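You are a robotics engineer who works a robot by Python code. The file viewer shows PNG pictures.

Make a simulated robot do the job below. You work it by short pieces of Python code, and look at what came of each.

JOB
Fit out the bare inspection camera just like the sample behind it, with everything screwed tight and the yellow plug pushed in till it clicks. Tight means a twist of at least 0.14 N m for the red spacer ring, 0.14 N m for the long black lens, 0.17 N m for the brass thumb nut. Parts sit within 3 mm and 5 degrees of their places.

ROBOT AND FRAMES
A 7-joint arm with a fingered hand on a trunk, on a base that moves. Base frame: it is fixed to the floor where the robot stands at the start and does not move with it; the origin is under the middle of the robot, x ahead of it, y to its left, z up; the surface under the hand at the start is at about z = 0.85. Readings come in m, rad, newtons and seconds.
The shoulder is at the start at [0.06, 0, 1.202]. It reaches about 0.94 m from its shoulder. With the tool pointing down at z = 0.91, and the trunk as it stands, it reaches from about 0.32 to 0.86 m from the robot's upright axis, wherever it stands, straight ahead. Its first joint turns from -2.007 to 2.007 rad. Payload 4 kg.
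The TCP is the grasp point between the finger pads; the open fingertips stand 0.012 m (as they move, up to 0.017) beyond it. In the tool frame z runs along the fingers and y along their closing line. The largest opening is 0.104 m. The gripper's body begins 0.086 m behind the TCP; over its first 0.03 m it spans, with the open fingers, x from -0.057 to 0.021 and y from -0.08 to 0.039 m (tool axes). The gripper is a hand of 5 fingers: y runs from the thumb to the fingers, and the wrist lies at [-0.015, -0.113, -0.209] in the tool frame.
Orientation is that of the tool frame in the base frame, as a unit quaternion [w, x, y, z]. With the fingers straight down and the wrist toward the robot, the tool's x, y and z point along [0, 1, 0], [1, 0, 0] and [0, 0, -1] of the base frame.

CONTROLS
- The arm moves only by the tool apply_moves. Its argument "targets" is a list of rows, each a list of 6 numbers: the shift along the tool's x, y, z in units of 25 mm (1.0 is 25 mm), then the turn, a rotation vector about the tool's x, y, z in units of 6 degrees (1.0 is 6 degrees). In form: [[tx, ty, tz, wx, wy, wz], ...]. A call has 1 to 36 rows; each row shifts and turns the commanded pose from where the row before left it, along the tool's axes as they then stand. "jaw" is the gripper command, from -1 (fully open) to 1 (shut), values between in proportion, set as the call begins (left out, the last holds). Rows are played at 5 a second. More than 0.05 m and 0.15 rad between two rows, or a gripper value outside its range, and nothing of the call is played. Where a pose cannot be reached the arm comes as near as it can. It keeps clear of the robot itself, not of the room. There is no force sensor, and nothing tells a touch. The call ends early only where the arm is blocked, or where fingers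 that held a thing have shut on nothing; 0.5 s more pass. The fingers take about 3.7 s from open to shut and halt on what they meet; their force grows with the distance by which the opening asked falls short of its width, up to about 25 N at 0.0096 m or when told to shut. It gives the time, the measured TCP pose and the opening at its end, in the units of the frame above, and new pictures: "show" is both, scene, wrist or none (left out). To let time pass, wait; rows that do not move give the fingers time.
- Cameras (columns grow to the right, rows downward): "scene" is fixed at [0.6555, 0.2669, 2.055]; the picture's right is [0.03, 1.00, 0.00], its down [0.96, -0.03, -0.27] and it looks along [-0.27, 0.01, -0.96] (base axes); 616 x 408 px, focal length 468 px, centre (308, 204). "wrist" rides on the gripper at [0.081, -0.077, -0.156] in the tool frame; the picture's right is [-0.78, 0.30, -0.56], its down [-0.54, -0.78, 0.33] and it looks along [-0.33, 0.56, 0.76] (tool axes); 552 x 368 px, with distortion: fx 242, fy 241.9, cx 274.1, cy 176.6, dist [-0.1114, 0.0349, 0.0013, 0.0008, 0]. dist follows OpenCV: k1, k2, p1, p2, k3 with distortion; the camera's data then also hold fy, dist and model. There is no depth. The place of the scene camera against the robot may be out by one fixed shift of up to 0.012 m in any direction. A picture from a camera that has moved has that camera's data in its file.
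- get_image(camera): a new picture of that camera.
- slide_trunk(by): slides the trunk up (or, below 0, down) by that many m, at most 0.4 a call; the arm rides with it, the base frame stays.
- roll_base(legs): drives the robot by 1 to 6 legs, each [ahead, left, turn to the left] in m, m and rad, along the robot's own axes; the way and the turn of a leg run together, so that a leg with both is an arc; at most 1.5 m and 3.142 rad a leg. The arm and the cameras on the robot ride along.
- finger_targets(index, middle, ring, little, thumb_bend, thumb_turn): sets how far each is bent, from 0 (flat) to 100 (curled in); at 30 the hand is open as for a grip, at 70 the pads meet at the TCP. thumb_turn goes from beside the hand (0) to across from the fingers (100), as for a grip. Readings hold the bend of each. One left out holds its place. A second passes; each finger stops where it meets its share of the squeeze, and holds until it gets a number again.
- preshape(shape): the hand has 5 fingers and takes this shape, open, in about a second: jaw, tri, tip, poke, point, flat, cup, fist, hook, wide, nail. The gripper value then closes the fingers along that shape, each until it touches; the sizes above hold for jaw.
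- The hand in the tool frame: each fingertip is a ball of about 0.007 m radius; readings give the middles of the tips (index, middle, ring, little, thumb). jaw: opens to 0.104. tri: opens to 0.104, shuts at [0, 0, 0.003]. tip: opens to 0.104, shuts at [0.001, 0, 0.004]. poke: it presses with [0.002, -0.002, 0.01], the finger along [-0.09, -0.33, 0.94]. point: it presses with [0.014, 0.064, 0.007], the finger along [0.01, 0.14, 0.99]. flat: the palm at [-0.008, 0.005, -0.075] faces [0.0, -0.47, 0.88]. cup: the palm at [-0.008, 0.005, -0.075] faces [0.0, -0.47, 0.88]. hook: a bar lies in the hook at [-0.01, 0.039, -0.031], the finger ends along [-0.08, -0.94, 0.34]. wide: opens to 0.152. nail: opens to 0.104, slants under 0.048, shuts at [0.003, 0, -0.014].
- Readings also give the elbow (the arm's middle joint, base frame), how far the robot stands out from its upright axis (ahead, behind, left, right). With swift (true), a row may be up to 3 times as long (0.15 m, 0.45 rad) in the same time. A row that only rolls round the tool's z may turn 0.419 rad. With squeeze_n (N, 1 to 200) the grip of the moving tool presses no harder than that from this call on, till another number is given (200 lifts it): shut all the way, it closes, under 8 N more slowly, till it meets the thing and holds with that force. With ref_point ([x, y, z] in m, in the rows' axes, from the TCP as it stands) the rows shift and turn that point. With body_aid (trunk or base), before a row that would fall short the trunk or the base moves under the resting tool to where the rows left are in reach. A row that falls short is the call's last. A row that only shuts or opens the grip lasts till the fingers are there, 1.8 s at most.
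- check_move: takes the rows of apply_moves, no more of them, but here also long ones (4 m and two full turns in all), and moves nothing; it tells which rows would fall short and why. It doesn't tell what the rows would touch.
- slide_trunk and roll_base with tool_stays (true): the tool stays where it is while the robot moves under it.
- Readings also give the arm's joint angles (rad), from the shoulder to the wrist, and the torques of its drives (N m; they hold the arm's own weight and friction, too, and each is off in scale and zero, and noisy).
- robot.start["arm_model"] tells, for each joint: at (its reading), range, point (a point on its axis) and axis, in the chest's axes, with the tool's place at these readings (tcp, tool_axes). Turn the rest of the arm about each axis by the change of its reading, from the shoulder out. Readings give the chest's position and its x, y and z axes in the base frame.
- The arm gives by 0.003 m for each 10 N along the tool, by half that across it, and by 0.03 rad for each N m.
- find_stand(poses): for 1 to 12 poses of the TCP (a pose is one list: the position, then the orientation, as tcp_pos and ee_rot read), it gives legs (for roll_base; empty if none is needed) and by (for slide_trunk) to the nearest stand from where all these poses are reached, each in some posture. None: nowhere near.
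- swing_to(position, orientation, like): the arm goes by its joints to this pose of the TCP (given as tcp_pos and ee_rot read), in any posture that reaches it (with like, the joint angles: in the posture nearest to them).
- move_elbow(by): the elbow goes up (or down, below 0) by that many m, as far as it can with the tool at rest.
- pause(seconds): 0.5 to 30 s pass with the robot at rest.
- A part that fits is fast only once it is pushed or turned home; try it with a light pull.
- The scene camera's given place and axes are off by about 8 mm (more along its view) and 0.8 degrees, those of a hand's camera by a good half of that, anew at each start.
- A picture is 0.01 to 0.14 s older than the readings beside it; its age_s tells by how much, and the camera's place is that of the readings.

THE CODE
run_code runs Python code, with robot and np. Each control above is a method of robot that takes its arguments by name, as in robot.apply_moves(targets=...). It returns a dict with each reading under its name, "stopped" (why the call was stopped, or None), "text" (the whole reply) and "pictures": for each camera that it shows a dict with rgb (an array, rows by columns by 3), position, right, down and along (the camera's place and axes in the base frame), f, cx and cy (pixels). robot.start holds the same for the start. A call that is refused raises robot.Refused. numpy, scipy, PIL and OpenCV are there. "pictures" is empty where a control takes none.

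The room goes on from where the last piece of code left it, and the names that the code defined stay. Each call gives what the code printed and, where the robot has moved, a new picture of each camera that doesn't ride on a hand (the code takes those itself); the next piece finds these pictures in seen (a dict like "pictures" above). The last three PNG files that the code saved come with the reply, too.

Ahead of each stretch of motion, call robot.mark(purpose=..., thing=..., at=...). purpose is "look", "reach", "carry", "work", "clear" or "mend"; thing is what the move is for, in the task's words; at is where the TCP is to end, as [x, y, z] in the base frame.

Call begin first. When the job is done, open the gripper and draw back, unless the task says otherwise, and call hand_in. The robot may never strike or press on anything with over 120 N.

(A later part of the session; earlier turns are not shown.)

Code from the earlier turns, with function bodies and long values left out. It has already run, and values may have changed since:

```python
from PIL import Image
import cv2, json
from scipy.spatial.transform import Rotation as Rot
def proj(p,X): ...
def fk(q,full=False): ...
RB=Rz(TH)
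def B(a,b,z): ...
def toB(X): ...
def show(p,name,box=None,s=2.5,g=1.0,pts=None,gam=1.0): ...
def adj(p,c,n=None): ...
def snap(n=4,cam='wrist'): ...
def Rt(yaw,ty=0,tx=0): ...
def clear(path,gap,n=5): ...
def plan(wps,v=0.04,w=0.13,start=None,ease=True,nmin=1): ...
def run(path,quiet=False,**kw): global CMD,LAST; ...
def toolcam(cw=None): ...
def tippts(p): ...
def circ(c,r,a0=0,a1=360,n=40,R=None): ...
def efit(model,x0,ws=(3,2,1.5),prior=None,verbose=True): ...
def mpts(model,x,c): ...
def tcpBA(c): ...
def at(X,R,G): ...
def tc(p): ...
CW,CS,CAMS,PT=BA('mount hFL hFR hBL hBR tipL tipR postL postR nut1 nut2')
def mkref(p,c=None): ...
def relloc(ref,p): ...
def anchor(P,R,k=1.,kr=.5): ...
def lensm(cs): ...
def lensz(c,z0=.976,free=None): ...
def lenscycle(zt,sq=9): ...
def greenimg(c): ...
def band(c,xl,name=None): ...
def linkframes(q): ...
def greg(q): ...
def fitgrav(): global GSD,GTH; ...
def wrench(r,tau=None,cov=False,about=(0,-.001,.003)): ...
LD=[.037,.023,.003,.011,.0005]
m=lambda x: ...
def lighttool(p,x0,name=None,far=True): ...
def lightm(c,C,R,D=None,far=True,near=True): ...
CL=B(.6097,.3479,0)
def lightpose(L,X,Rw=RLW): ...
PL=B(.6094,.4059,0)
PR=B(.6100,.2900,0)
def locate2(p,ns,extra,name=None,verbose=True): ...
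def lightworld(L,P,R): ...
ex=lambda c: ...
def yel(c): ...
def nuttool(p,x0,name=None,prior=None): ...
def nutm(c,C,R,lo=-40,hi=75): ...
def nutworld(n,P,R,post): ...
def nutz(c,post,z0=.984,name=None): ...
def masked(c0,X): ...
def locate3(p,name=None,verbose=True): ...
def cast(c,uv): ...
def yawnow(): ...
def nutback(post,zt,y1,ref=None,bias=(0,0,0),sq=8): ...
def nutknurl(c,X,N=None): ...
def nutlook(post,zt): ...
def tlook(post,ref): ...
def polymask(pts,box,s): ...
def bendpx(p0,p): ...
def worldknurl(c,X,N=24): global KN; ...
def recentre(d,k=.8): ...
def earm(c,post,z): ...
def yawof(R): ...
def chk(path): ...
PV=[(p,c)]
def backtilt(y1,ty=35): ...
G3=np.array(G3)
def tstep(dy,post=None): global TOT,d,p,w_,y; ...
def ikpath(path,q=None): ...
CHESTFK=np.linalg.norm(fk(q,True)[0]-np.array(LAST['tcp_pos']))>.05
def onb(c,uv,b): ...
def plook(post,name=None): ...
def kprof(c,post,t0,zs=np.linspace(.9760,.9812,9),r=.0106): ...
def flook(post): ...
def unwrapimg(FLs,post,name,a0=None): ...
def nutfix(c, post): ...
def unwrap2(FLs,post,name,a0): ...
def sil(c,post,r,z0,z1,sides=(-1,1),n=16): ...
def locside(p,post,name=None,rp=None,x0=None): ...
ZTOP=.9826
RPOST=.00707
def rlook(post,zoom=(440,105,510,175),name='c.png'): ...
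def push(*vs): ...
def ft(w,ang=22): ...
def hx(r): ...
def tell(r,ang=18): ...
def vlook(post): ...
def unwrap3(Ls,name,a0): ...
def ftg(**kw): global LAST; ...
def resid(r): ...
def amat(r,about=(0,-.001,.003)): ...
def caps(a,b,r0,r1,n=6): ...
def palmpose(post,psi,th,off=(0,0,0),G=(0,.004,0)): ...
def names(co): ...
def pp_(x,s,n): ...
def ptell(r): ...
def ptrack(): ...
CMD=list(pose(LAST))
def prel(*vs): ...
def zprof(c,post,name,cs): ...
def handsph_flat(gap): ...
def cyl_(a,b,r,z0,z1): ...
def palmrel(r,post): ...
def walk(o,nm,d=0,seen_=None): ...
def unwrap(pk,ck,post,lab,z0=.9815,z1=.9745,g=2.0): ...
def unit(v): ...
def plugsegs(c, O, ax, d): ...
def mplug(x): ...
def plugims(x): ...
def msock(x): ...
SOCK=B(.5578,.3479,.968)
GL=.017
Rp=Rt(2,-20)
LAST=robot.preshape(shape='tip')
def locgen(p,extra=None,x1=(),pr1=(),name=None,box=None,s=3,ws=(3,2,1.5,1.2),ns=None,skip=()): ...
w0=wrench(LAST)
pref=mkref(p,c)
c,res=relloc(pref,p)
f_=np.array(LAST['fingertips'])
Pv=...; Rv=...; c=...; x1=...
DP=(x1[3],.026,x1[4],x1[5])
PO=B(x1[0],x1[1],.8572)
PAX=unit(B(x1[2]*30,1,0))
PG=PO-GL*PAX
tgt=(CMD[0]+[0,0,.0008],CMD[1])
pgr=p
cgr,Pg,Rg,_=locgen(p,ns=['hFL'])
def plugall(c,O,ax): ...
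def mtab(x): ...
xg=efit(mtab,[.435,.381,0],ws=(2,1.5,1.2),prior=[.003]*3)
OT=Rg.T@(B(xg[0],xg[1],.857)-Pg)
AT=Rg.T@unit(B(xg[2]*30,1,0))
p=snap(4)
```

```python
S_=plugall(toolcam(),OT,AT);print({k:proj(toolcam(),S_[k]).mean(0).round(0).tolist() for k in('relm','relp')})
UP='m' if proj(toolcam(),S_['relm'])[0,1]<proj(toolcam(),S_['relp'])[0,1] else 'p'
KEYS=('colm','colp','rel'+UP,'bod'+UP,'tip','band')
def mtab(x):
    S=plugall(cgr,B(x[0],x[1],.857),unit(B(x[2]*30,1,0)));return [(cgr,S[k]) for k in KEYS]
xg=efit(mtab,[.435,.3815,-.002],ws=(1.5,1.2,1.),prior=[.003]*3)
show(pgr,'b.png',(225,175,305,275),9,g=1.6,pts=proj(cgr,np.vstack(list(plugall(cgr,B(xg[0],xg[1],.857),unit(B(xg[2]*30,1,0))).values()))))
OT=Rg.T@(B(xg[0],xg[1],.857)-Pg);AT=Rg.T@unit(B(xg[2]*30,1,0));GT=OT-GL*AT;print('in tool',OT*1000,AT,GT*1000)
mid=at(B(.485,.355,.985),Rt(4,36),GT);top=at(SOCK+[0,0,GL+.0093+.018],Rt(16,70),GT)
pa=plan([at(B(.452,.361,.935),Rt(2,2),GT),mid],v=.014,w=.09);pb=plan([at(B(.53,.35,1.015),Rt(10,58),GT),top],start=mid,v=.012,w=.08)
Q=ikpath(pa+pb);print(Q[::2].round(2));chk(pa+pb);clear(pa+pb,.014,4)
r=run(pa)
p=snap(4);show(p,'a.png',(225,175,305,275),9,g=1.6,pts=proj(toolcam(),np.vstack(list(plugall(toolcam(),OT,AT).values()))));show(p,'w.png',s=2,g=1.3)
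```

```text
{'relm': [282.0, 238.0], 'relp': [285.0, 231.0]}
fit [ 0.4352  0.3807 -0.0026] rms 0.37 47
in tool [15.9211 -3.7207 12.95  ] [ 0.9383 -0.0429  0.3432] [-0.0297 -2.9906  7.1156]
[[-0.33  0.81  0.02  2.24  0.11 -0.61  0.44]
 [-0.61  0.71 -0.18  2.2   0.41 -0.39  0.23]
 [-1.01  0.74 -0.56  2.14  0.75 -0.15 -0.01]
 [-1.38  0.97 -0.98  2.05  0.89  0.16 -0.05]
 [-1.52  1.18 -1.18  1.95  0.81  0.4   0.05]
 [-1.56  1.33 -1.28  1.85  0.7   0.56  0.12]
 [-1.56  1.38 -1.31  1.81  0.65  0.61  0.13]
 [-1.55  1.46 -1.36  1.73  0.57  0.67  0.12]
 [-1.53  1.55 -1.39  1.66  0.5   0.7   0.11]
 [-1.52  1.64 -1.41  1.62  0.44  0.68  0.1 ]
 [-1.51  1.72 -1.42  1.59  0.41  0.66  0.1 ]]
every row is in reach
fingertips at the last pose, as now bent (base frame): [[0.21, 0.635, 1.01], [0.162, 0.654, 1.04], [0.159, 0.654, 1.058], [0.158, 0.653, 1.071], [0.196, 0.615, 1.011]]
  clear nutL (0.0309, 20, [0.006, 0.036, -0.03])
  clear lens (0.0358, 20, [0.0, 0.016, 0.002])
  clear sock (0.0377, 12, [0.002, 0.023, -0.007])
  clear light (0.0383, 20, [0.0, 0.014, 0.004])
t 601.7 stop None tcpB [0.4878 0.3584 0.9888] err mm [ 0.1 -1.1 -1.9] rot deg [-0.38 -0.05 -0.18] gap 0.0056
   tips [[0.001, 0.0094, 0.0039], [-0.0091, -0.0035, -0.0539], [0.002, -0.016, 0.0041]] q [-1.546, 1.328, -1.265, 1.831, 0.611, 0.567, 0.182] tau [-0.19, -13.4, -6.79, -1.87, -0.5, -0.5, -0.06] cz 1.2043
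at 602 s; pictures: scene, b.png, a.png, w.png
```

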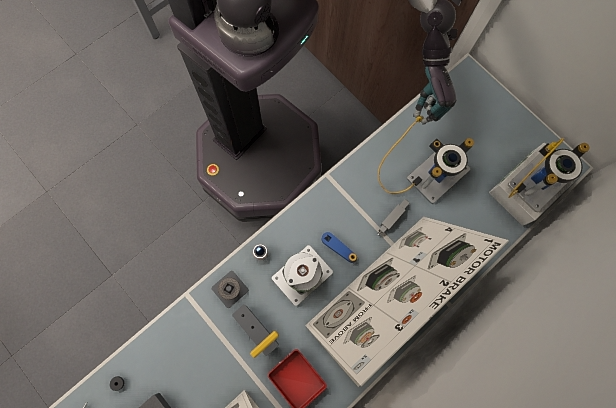

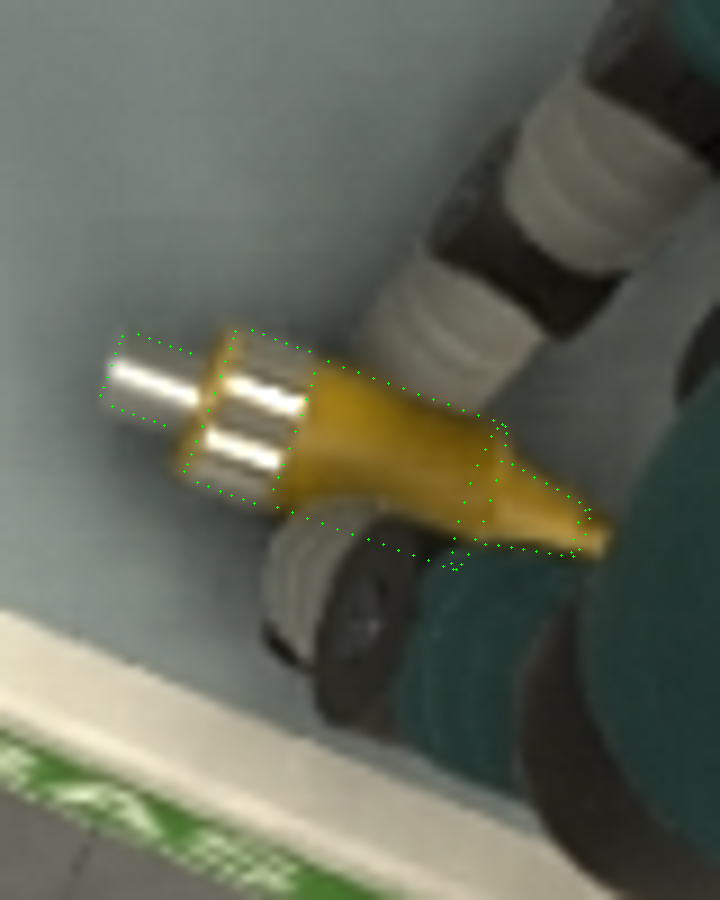

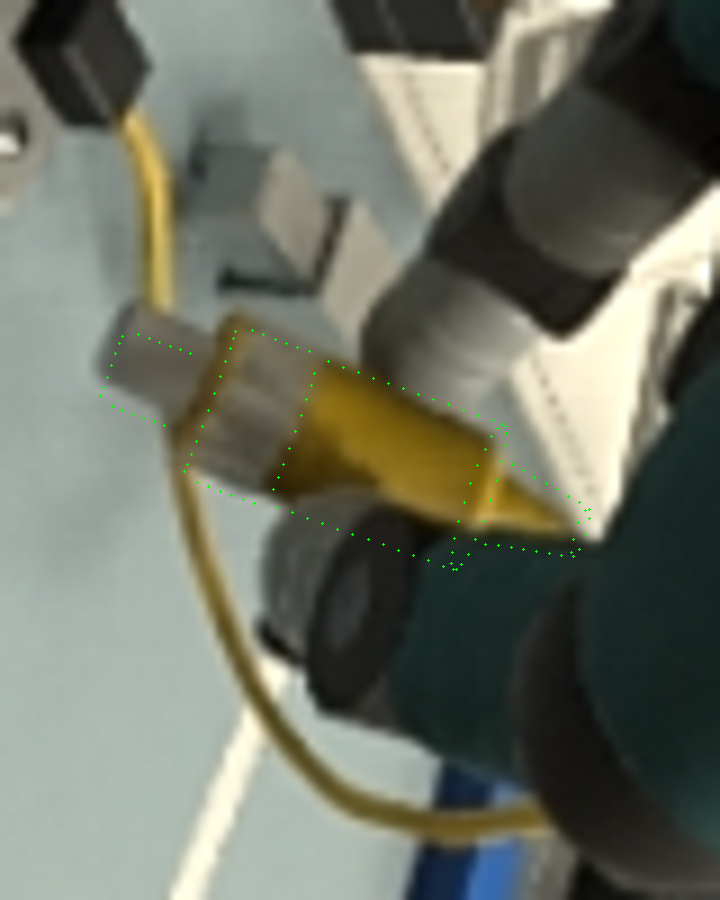

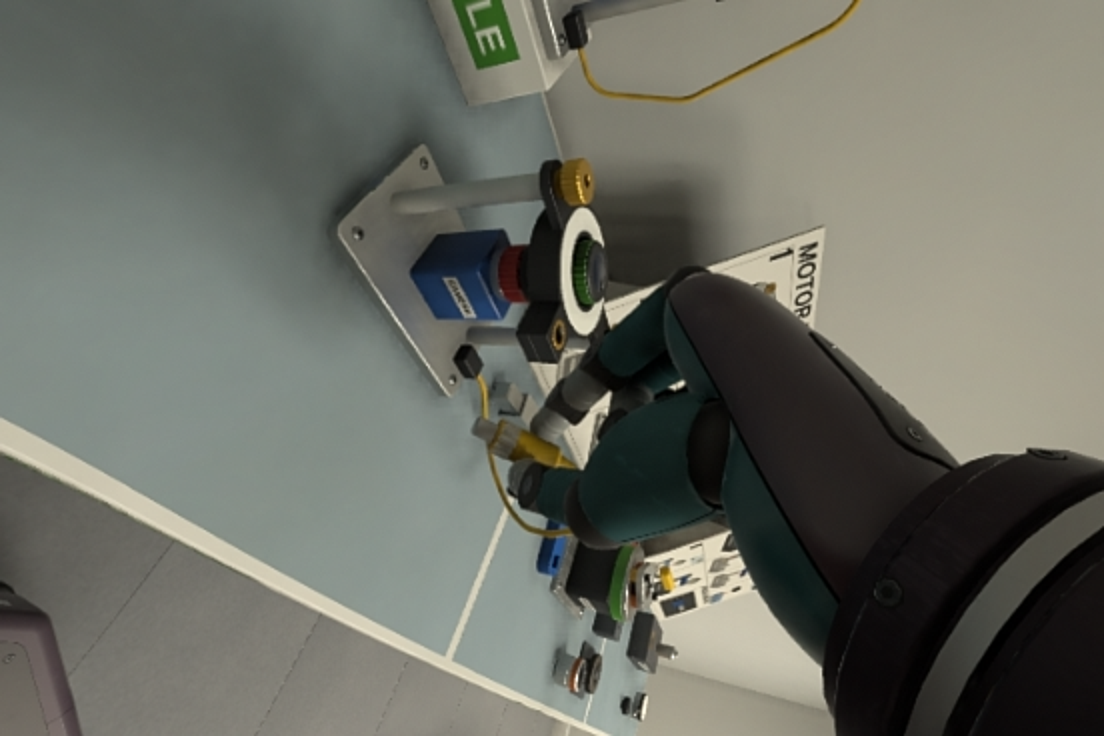

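```python
c,Pv,Rv,_=locgen(p,skip=('nr',))
ps=snap(6,'scene');cs=adj(ps,CS)
def axof(ry,rz): return unit([np.cos(ry),np.tan(rz),np.sin(ry)])
def plugfit(p,x0,keys=('pinm','pinp','colm','colp','relp','bodp','tip','band'),name='a.png',prior=(.002,.0007,.001,.006,.001),ws=(2.5,1.5,1.2,1)):
    ct=tc(p)
    def mk(x): A=axof(x[3]*50,x[4]*50);return x[:3]+GL*A,A
    def m(x): S=plugall(ct,*mk(x));return [(ct,S[k]) for k in keys]
    x=efit(m,x0,ws=ws,prior=prior);O,A=mk(x)
    if name: show(p,name,(225,175,305,275),9,g=1.6,pts=proj(ct,np.vstack(list(plugall(ct,O,A).values()))))
    print('  grip',(x[:3]*1000).round(1),'swivel',np.degrees(x[3:]*50).round(1));return x,O,A
x_in,O1,A1=plugfit(p,np.r_[GT+[0,.0005,0],np.radians(8)/50,-.043/50])
u,v=proj(cs,np.array([Pv+Rv@GT]))[0]
show(ps,'s.png',(u-25,v-20,u+25,v+25),18,g=1.3,pts=proj(cs,np.array([Pv+Rv@(O1+t*A1) for t in(.0093,0,-.0078,-.026,-.036,-.05)]+[Pv+Rv@np.array(LAST['fingertips'][i]) for i in(0,4)])))
show(ps,'s2.png',(350,80,490,220),6,g=1.3)
```

```text
fit [ 0.0001 -0.0014 -0.0026  0.0005  0.0001  0.0002] rms 0.47 93
   off cmd mm [-1.4  0.7 -1.2] [-0.33 -0.   -0.21]
fit [ 0.0012 -0.0031  0.0075  0.0038 -0.0006] rms 0.32 59
  grip [ 1.2 -3.1  7.5] swivel [10.9 -1.6]
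at 602 s; pictures: a.png, s.png, s2.png
```

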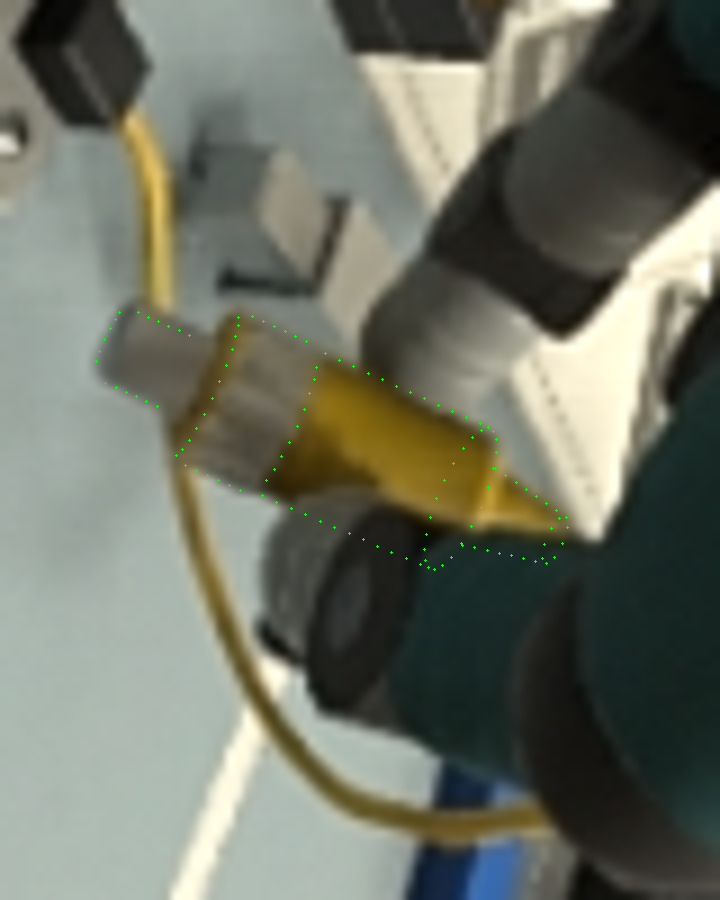

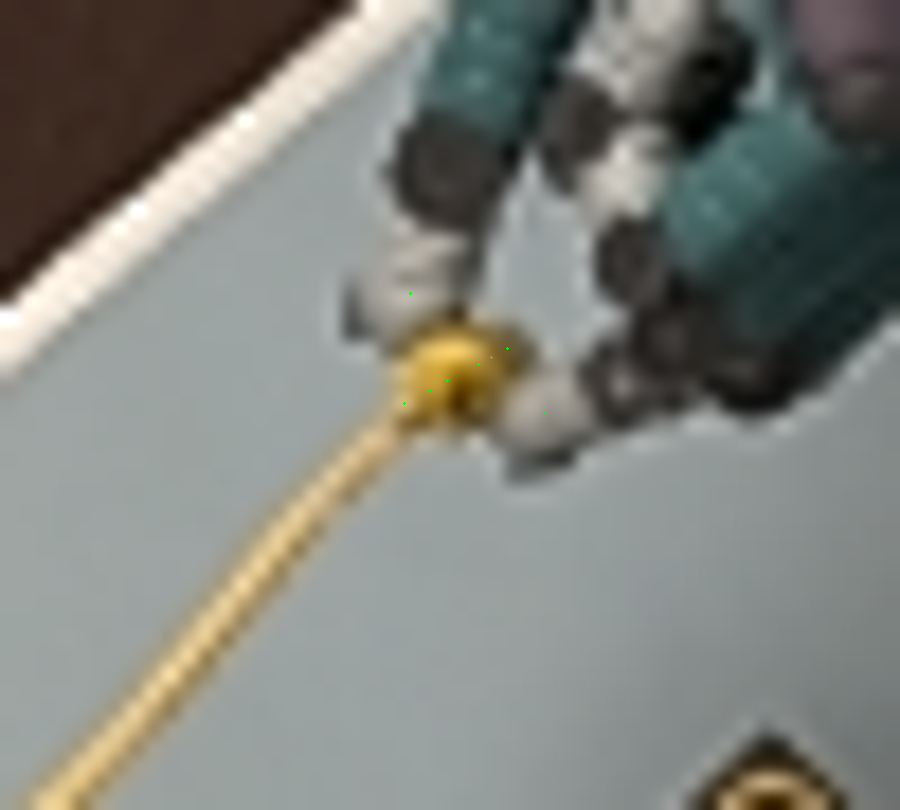

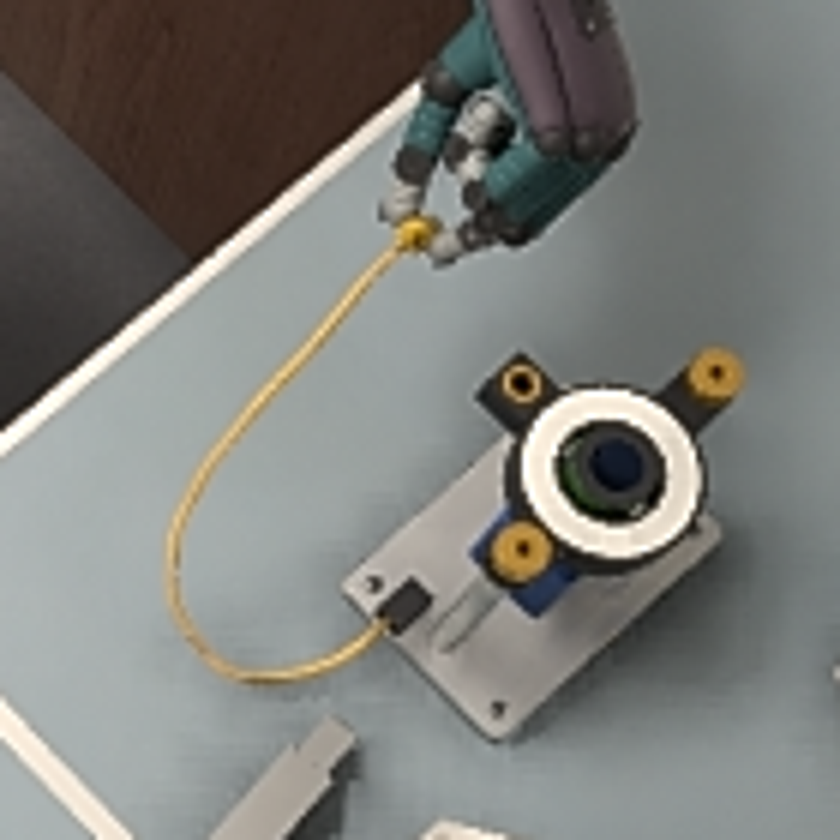

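```python
x_in,O1,A1=plugfit(p,np.r_[GT+[0,.0005,0],np.radians(18)/50,.05/50],prior=(.002,.0007,.001,.001,.006),name='b.png')
def Rfor(A,yaw):
    R0=Rt(yaw,90-np.degrees(np.arctan2(A[2],A[0])));w=R0@A;k=np.cross(w,[0,0,-1.])
    return Rot.from_rotvec(unit(k)*np.arcsin(np.linalg.norm(k))).as_matrix()@R0
Ri=Rfor(A1,16);top=at(SOCK+[0,0,.0093+.018],Ri,O1)
pb=plan([at(B(.53,.35,1.015),Rt(10,58),GT),top],v=.012,w=.08);chk(pb);clear(pb,.014,3);clear([at(SOCK,Ri,O1)],.014,3)
r=run(pb)
p=snap(6);c,Pv,Rv,_=locgen(p,skip=('nr','sock'),name='w.png',s=2)
x_in,O1,A1=plugfit(p,x_in,prior=(.002,.0007,.001,.002,.002))
ps=snap(8,'scene');cs=adj(ps,CS);u,v=proj(cs,np.array([Pv+Rv@GT]))[0]
show(ps,'s.png',(u-25,v-20,u+25,v+25),18,g=1.3,pts=proj(cs,np.array([Pv+Rv@(O1+t*A1) for t in(.0093,0,-.0078,-.026,-.036,-.05)]+[Pv+Rv@np.array(LAST['fingertips'][i]) for i in(0,4)]+list(circ(SOCK,.0078,n=16)))))
```

```text
fit [ 0.0012 -0.0033  0.0072  0.0045 -0.0003] rms 0.42 59
  grip [ 1.2 -3.3  7.2] swivel [12.8 -0.8]
every row is in reach
fingertips at the last pose, as now bent (base frame): [[0.211, 0.635, 1.012], [0.159, 0.656, 1.035], [0.155, 0.656, 1.052], [0.151, 0.657, 1.065], [0.197, 0.616, 1.011]]
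  clear nutL (0.0281, 10, [0.006, 0.036, -0.03])
  clear lens (0.0361, 10, [0.001, 0.019, -0.003])
  clear sock (0.0365, 1, [0.001, 0.018, -0.0])
  clear nutL (0.0076, 0, [0.006, 0.036, -0.03])
  clear light (0.0117, 0, [0.002, 0.023, -0.007])
  clear sock (0.0117, 0, [0.0, -0.014, 0.004])
t 604.3 stop None tcpB [0.5585 0.3543 1.0144] err mm [-0.5 -1.  -0.7] rot deg [-0.29  0.04  0.24] gap 0.0066
   tips [[0.001, 0.0094, 0.0039], [-0.0091, -0.0035, -0.0539], [0.0011, -0.0162, 0.0029]] q [-1.518, 1.78, -1.407, 1.552, 0.274, 0.695, 0.202] tau [-1.01, -14.24, -7.78, 2.4, -0.9, 0.0, -0.01] cz 1.2043
fit [ 0.      0.0003 -0.002  -0.0003 -0.0002 -0.0001] rms 0.53 74
   off cmd mm [-2.8  0.3 -1. ] [-0.28  0.    0.07]
fit [ 0.0008 -0.0033  0.0071  0.0039 -0.0015] rms 0.38 60
  grip [ 0.8 -3.3  7.1] swivel [11.2 -4.2]
at 604 s; pictures: scene, w.png, a.png, s.png
```

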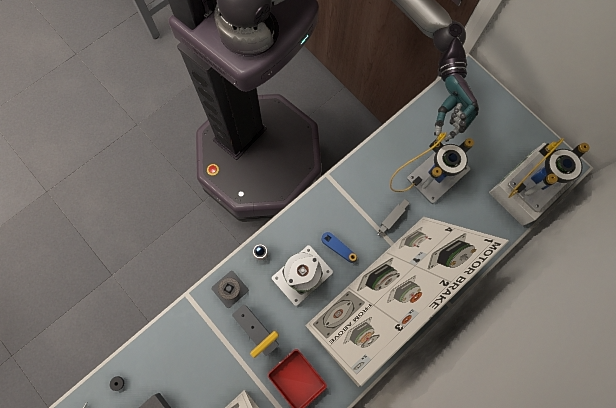

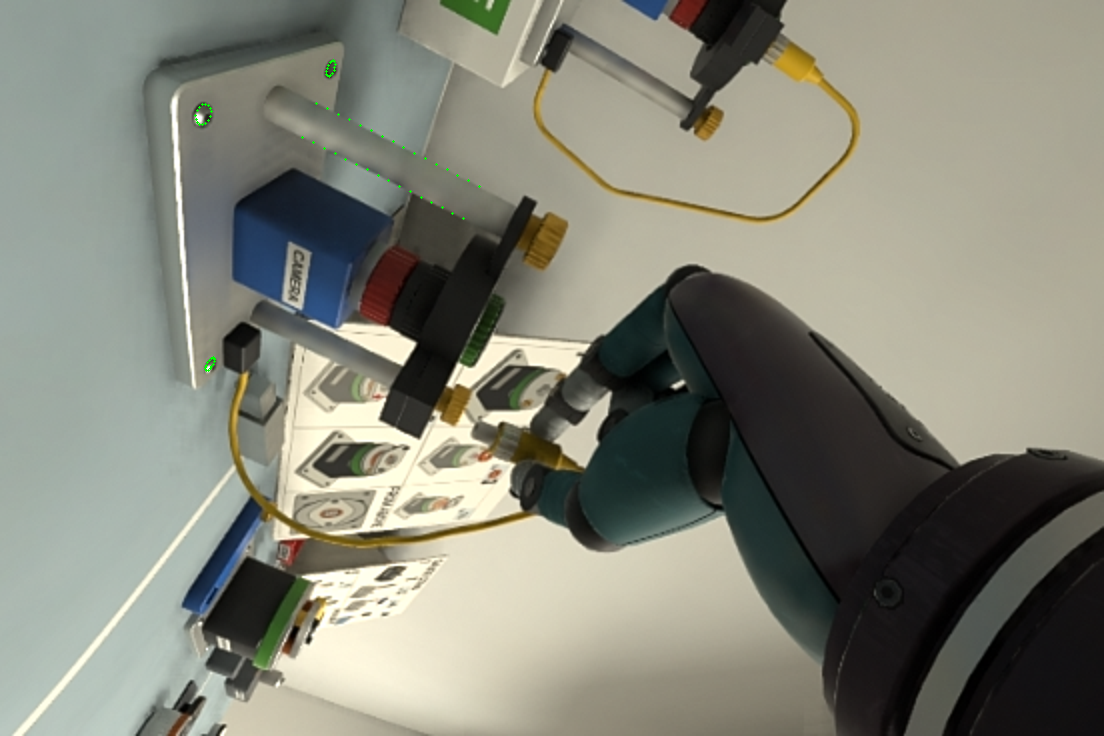

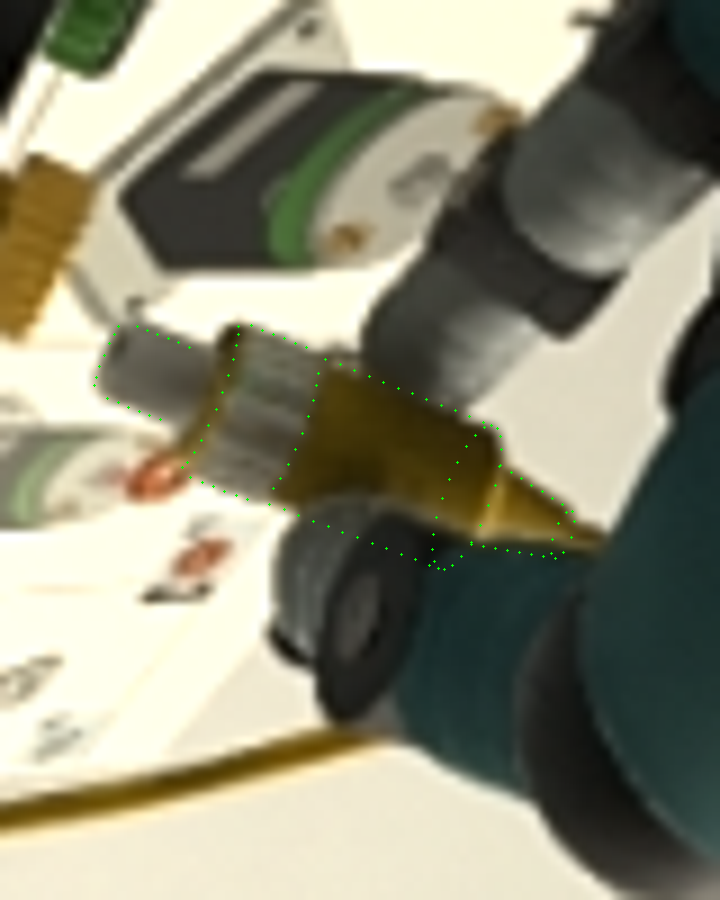

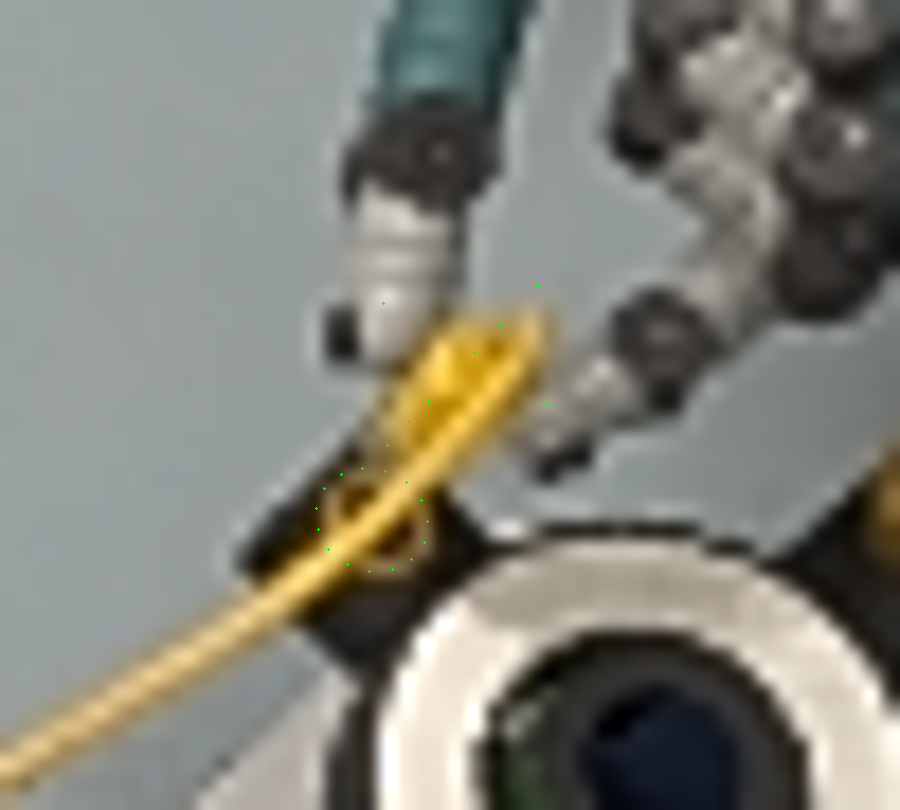

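```python
def seg(X0,X1,n=10,m=.12): return X0+np.outer(np.linspace(m,1-m,n),X1-X0)
def blk(x):
    a0,b0,b1,z0,z1=x;return dict(tf=seg(B(a0,b0,z1),B(a0,b1,z1)),tl=seg(B(a0,b1,z1),B(.571,b1,z1)),tr=seg(B(a0,b0,z1),B(.571,b0,z1)),vl=seg(B(a0,b1,z0),B(a0,b1,z1)),vr=seg(B(a0,b0,z0),B(a0,b0,z1)),bf=seg(B(a0,b0,z0),B(a0,b1,z0)),bl=seg(B(a0,b1,z0),B(.568,b1,z0)))
use={0:('tf','tl'),3:('tf','tl'),6:('tl','vl','bf'),7:('tl','vl','vr','bf'),9:('tr','vr','bf'),10:('tl','tr'),11:('tl','tr','tf')}
mb=lambda x:[(PV[k][1],blk(x)[n]) for k,ns in use.items() for n in ns]
xb=efit(mb,[.5475,.3385,.3575,.953,.968],ws=(3,2,1.5,1),prior=[.002]*5)
ims=[]
for k_ in use:
    pk,ck=PV[k_];u,v=proj(ck,np.array([SOCK]))[0];d=np.linalg.norm(ck['position']-SOCK);h=int(.028/d*242)
    ims.append(cv2.resize(show(pk,None,(u-h,v-h,u+h,v+h),160/h,g=2.,gam=.7,pts=mpts(mb,xb,ck)),(320,320)))
ims.append(ims[0]*0);Image.fromarray(np.vstack([np.hstack(ims[:4]),np.hstack(ims[4:])])).save('c.png')
def locins(p,name=None):
    return locgen(p,lambda c,x:[blk(xb)[n] for n in('vr','bf','tf')]+sil(c,PR,RPOST,.885,.925,n=8)+sil(c,PL,.0107,.975,.981,n=4),skip=('nr','sock'),name=name,box=(150,90,310,250),s=6)[:3]
c,Pv,Rv=locins(p,'w.png')
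def tipat(O,A,z=.0132):
    T=O+.0093*A;C=toolcam()['position'];return C+(T-C)*(z-C[2])/(T[2]-C[2])
TT=tipat(O1,A1);print('tip in tool',TT*1000,'tip from socket',(toB(Pv+Rv@TT-SOCK)*1000).round(1),'cam',toB(c['position']))
```

```text
fit [0.5469 0.337  0.3589 0.9505 0.9674] rms 0.37 192
fit [ 0.0001  0.0004 -0.001   0.0018 -0.0024 -0.0002] rms 0.51 131
   off cmd mm [-1.8 -0.3 -1.3] [-0.19  0.14  0.13]
tip in tool [26.1903 -4.7857 13.2   ] tip from socket [-2.9 -1.  17.3] cam [0.4344 0.5004 0.9674]
at 604 s; pictures: c.png, w.png
```

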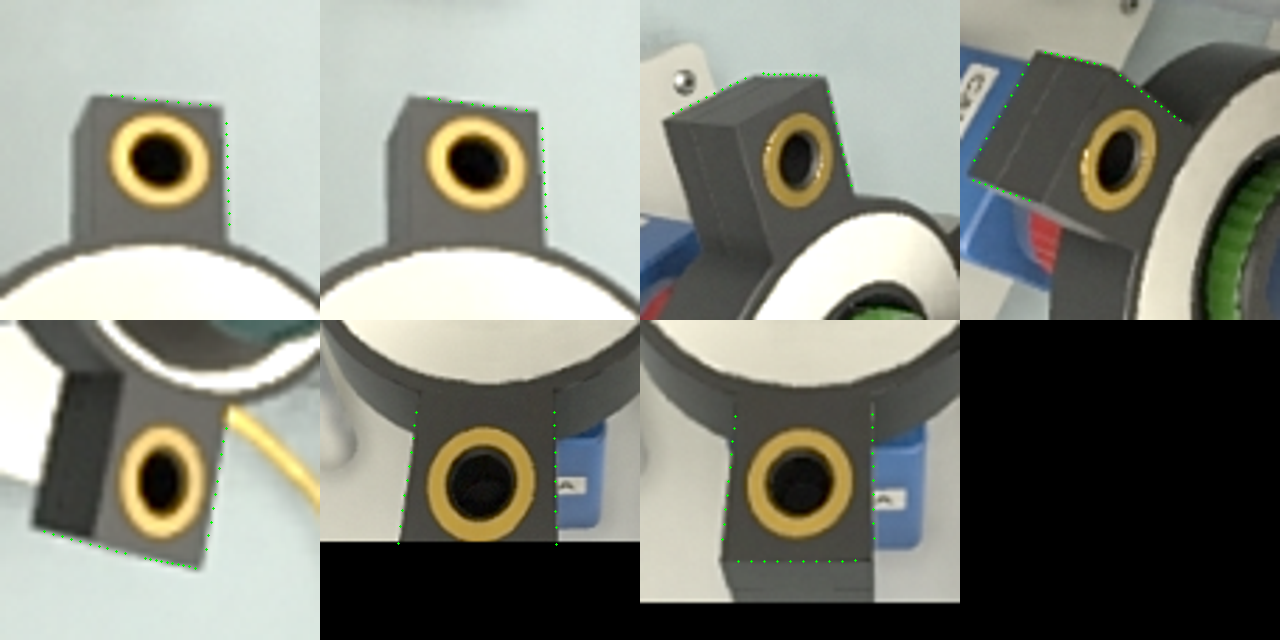

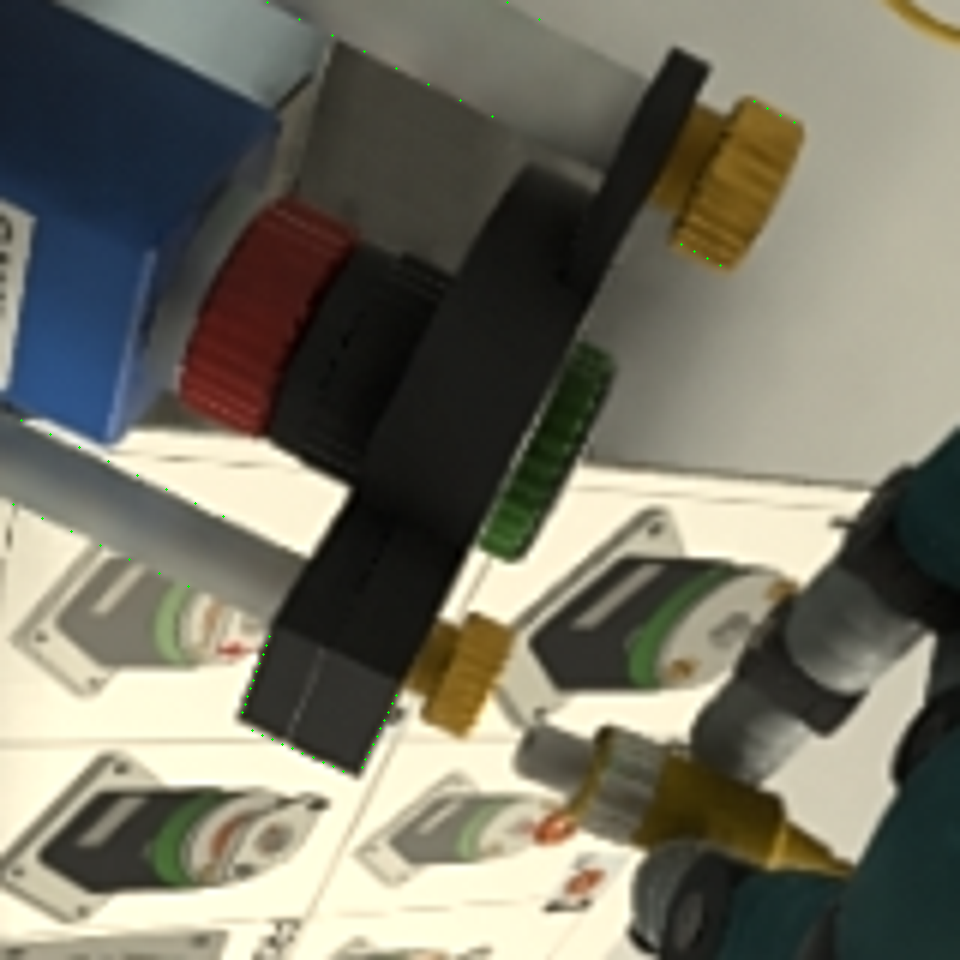

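```python
AE=axof(np.radians(15.5),np.radians(-2.2));Ri=Rfor(AE,16)
anchor(Pv,Rv,.8,.5)
r=run(plan([at(SOCK+[0,0,.007],Ri,TT),at(SOCK+[0,0,.0022],Ri,TT)],v=.005))
def inslook(nm='w.png'):
    global p,c,Pv,Rv,x_in,O1,A1,TT
    p=snap(5);c,Pv,Rv=locins(p)
    x_in,O1,A1=plugfit(p,x_in,prior=(.002,.0007,.0003,.001,.002),name=None,ws=(1.5,1.2,1))
    TT=tipat(O1,A1);print('tip in tool',(TT*1000).round(1),'tip from socket',(toB(Pv+Rv@TT-SOCK)*1000).round(1),'axis',toB(Rv@A1).round(3))
    show(p,nm,(195,175,305,265),8,g=1.5,pts=np.r_[proj(toolcam(),np.vstack(list(plugall(toolcam(),O1,A1).values()))),proj(c,seg(SOCK-[0,0,.015],SOCK+[0,0,.05],27,0))])
def wB(r):
    q=np.array(r['joint angles']);p_,R_,pts,axs=fk(q,True);pc=p_+R_@TT;CA=np.array(r['chest axes']).T;Fr=(CA.T if CHESTFK else np.eye(3))@RB
    A=np.c_[np.cross(axs,pc-pts)@Fr,axs@Fr]*(1+GTH[28:35])[:,None];d_=resid(r);sd=np.hypot(GSD,.03*np.abs(d_))
    Aw=A/sd[:,None];return np.linalg.solve(Aw.T@Aw+np.diag(1/np.array([200,200,200,.05,.05,.05])**2),Aw.T@(d_/sd))[:3].round(1)
inslook();F0=wB(LAST);print(F0)
```

```text
t 605.7 stop None tcpB [0.5614 0.3548 0.9988] err mm [ 1.6  0.4 -0.3] rot deg [-0.29 -0.19 -0.04] gap 0.0066
   tips [[0.001, 0.0094, 0.0039], [-0.0091, -0.0035, -0.0539], [0.0011, -0.0162, 0.0029]] q [-1.511, 1.803, -1.408, 1.548, 0.33, 0.682, 0.225] tau [-0.78, -14.3, -7.96, 2.07, -0.74, 0.06, 0.11] cz 1.2029
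fit [-0.0007 -0.0004 -0.0003  0.0003 -0.001   0.0004] rms 0.46 120
   off cmd mm [ 0.2 -0.2  0.3] [-0.06 -0.1  -0.15]
fit [ 0.0007 -0.0033  0.007   0.0039 -0.0016] rms 0.32 60
  grip [ 0.7 -3.3  7. ] swivel [11.2 -4.5]
tip in tool [26.1 -4.9 13.2] tip from socket [ 0.2 -0.2  2.6] axis [-0.057  0.06  -0.997]
[-0.5  0.3  0.4]
at 606 s; pictures: scene, w.png
```

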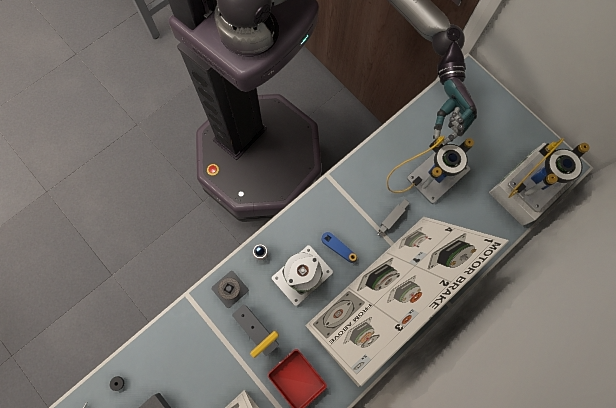

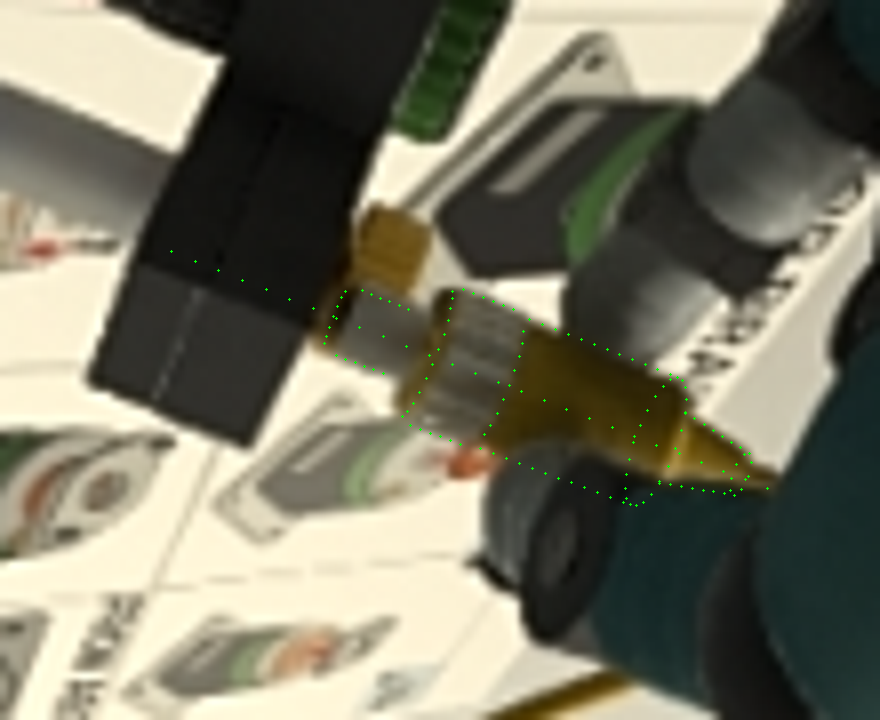

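```python
robot.mark(purpose='work',thing='yellow plug',at=[float(x) for x in CMD[0]-[0,0,.012]])
def dmove(*vs,**kw):
    P0=CMD[0].copy();return run([(P0+B(*v)/1000,CMD[1]) for v in vs],**kw)
r=dmove((0,0,-2),(0,0,-3.7),(0,0,-5.2));inslook();print(wB(LAST))
```

```text
t 606.7 stop None tcpB [0.5611 0.3554 0.994 ] err mm [1.4 1.  0.1] rot deg [-0.34 -0.11 -0.11] gap 0.0066
   tips [[0.001, 0.0094, 0.0039], [-0.0091, -0.0035, -0.0539], [0.0, -0.0156, 0.0026]] q [-1.511, 1.813, -1.403, 1.541, 0.33, 0.686, 0.236] tau [-0.21, -13.98, -6.31, 1.51, -0.32, 0.11, 0.2] cz 1.203
fit [-0.0005 -0.0005 -0.0014 -0.     -0.0041  0.0008] rms 0.48 119
   off cmd mm [-0.1  0.2  0.7] [-0.08 -0.09 -0.13]
fit [-0.0005 -0.0033  0.007   0.004  -0.0014] rms 0.35 58
  grip [-0.5 -3.3  7. ] swivel [11.4 -3.9]
tip in tool [24.9 -4.7 13.2] tip from socket [ 0.  -0.2 -1.1] axis [-0.047  0.06  -0.997]
[-0.3 -0.1 -2.7]
at 607 s; pictures: scene, w.png
```

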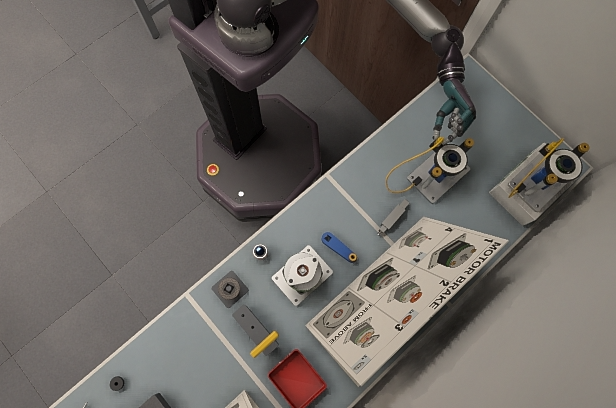

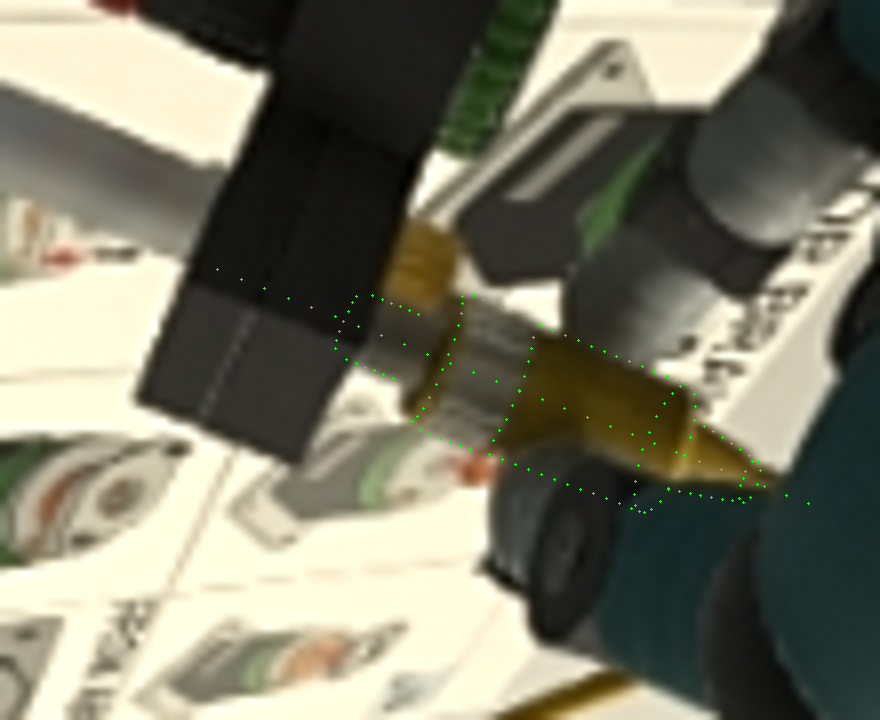

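```python
ps=snap(16,'scene');cs0=adj(ps,CS)
def msc(x):
    c_=dict(cs0);c_['cx']=cs0['cx']+x[0]*400;c_['cy']=cs0['cy']+x[1]*400;bk=blk(xb)
    return [(c_,circ(CL+[0,0,.968],LD[0],n=50)),(c_,bk['tf'][:6]),(c_,circ(PL+[0,0,ZTOP],.0107,0,170,12))]
xc=efit(msc,[0,0],ws=(1.5,1));cs=msc(xc)[0][0];print(LD,xc*400)
u,v=proj(cs,np.array([SOCK+[0,0,.012]]))[0];box=(u-16,v-16,u+16,v+16)
ideal=proj(cs,np.vstack(list(plugall(cs,SOCK+[0,0,.0083],np.array([0,0,-1.])).values())+[circ(SOCK,.0078,n=24)]+list(blk(xb).values())))
a1=show(ps,None,box,22,g=1.3);a2=show(ps,None,box,22,g=1.3,pts=np.r_[ideal,proj(cs,circ(CL+[0,0,.968],LD[0],n=80))])
Image.fromarray(np.hstack([a1,a2])).save('s.png')
show(snap(12),'a.png',(225,195,275,240),20,g=2.2)
```

```text
fit [0.0008 0.0006] rms 0.18 65
[np.float64(0.03695691975031753), np.float64(0.02383941219853579), np.float64(0.003489999938606971), np.float64(0.011890458676257794), 0.0005] [0.319  0.2299]
at 607 s; pictures: s.png, a.png
```

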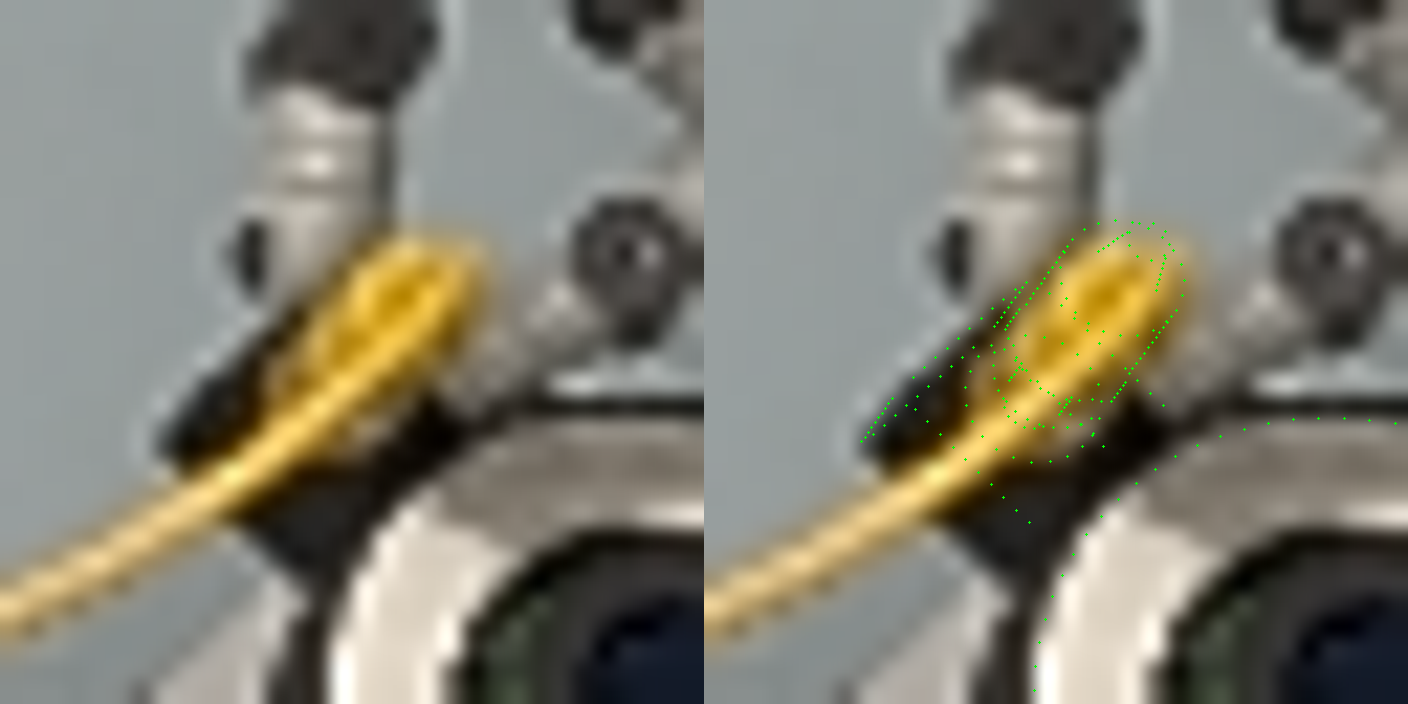

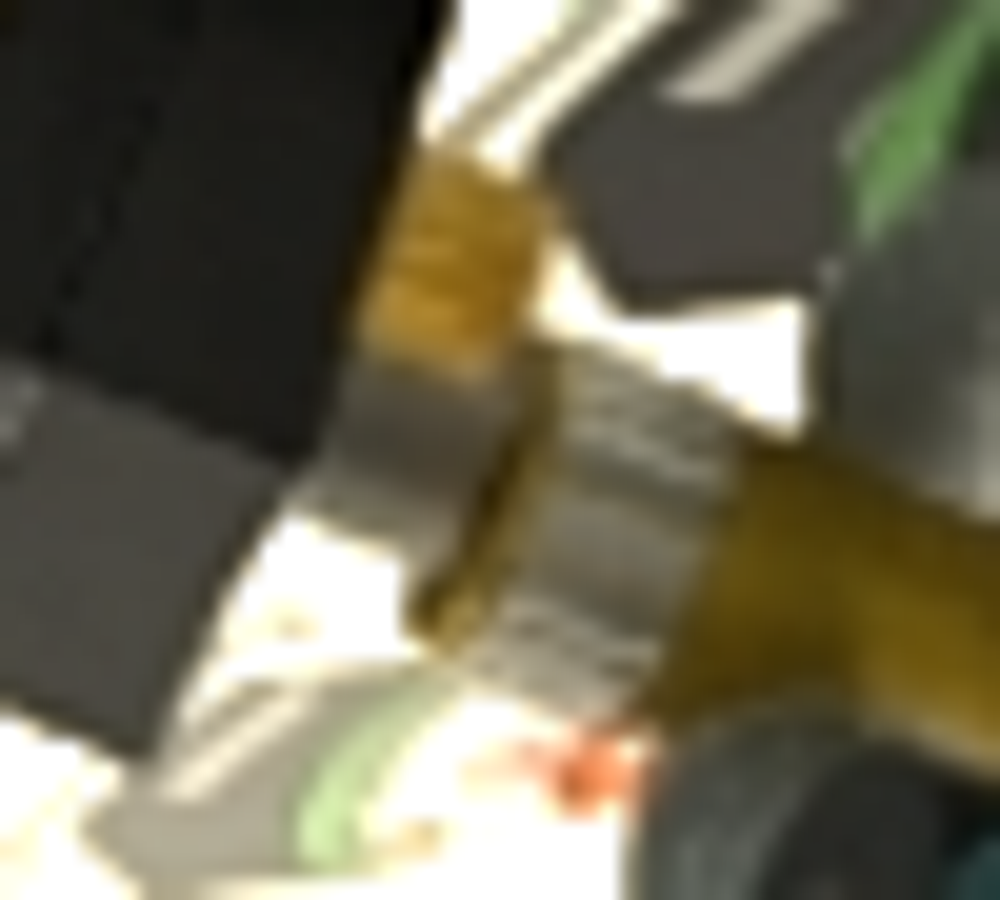

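```python
r=dmove((-.5,.6,.8),(-1.0,1.25,.4),(-1.0,1.25,-.5));inslook();print(wB(LAST))
```

```text
t 607.9 stop None tcpB [0.5609 0.3568 0.9951] err mm [2.1 1.2 1.7] rot deg [-0.29 -0.19 -0.04] gap 0.004
   tips [[0.0011, 0.007, 0.0052], [-0.0091, -0.0035, -0.0539], [0.0011, -0.016, 0.0039]] q [-1.513, 1.813, -1.403, 1.539, 0.33, 0.689, 0.237] tau [-0.61, -14.34, -6.72, 1.69, -0.38, 0.04, 0.15] cz 1.2029
fit [-0.0001 -0.0006 -0.0012  0.0026 -0.004   0.0006] rms 0.49 125
   off cmd mm [0.2 0.  0.5] [ 0.   -0.01 -0.11]
fit [-0.0002 -0.0039  0.0071  0.004  -0.0012] rms 0.34 55
  grip [-0.2 -3.9  7.1] swivel [11.4 -3.5]
tip in tool [25.2 -5.  13.2] tip from socket [-1.   1.  -2.1] axis [-0.041  0.062 -0.997]
[-0.5  0.3 -1.9]
at 608 s; pictures: scene, w.png
```

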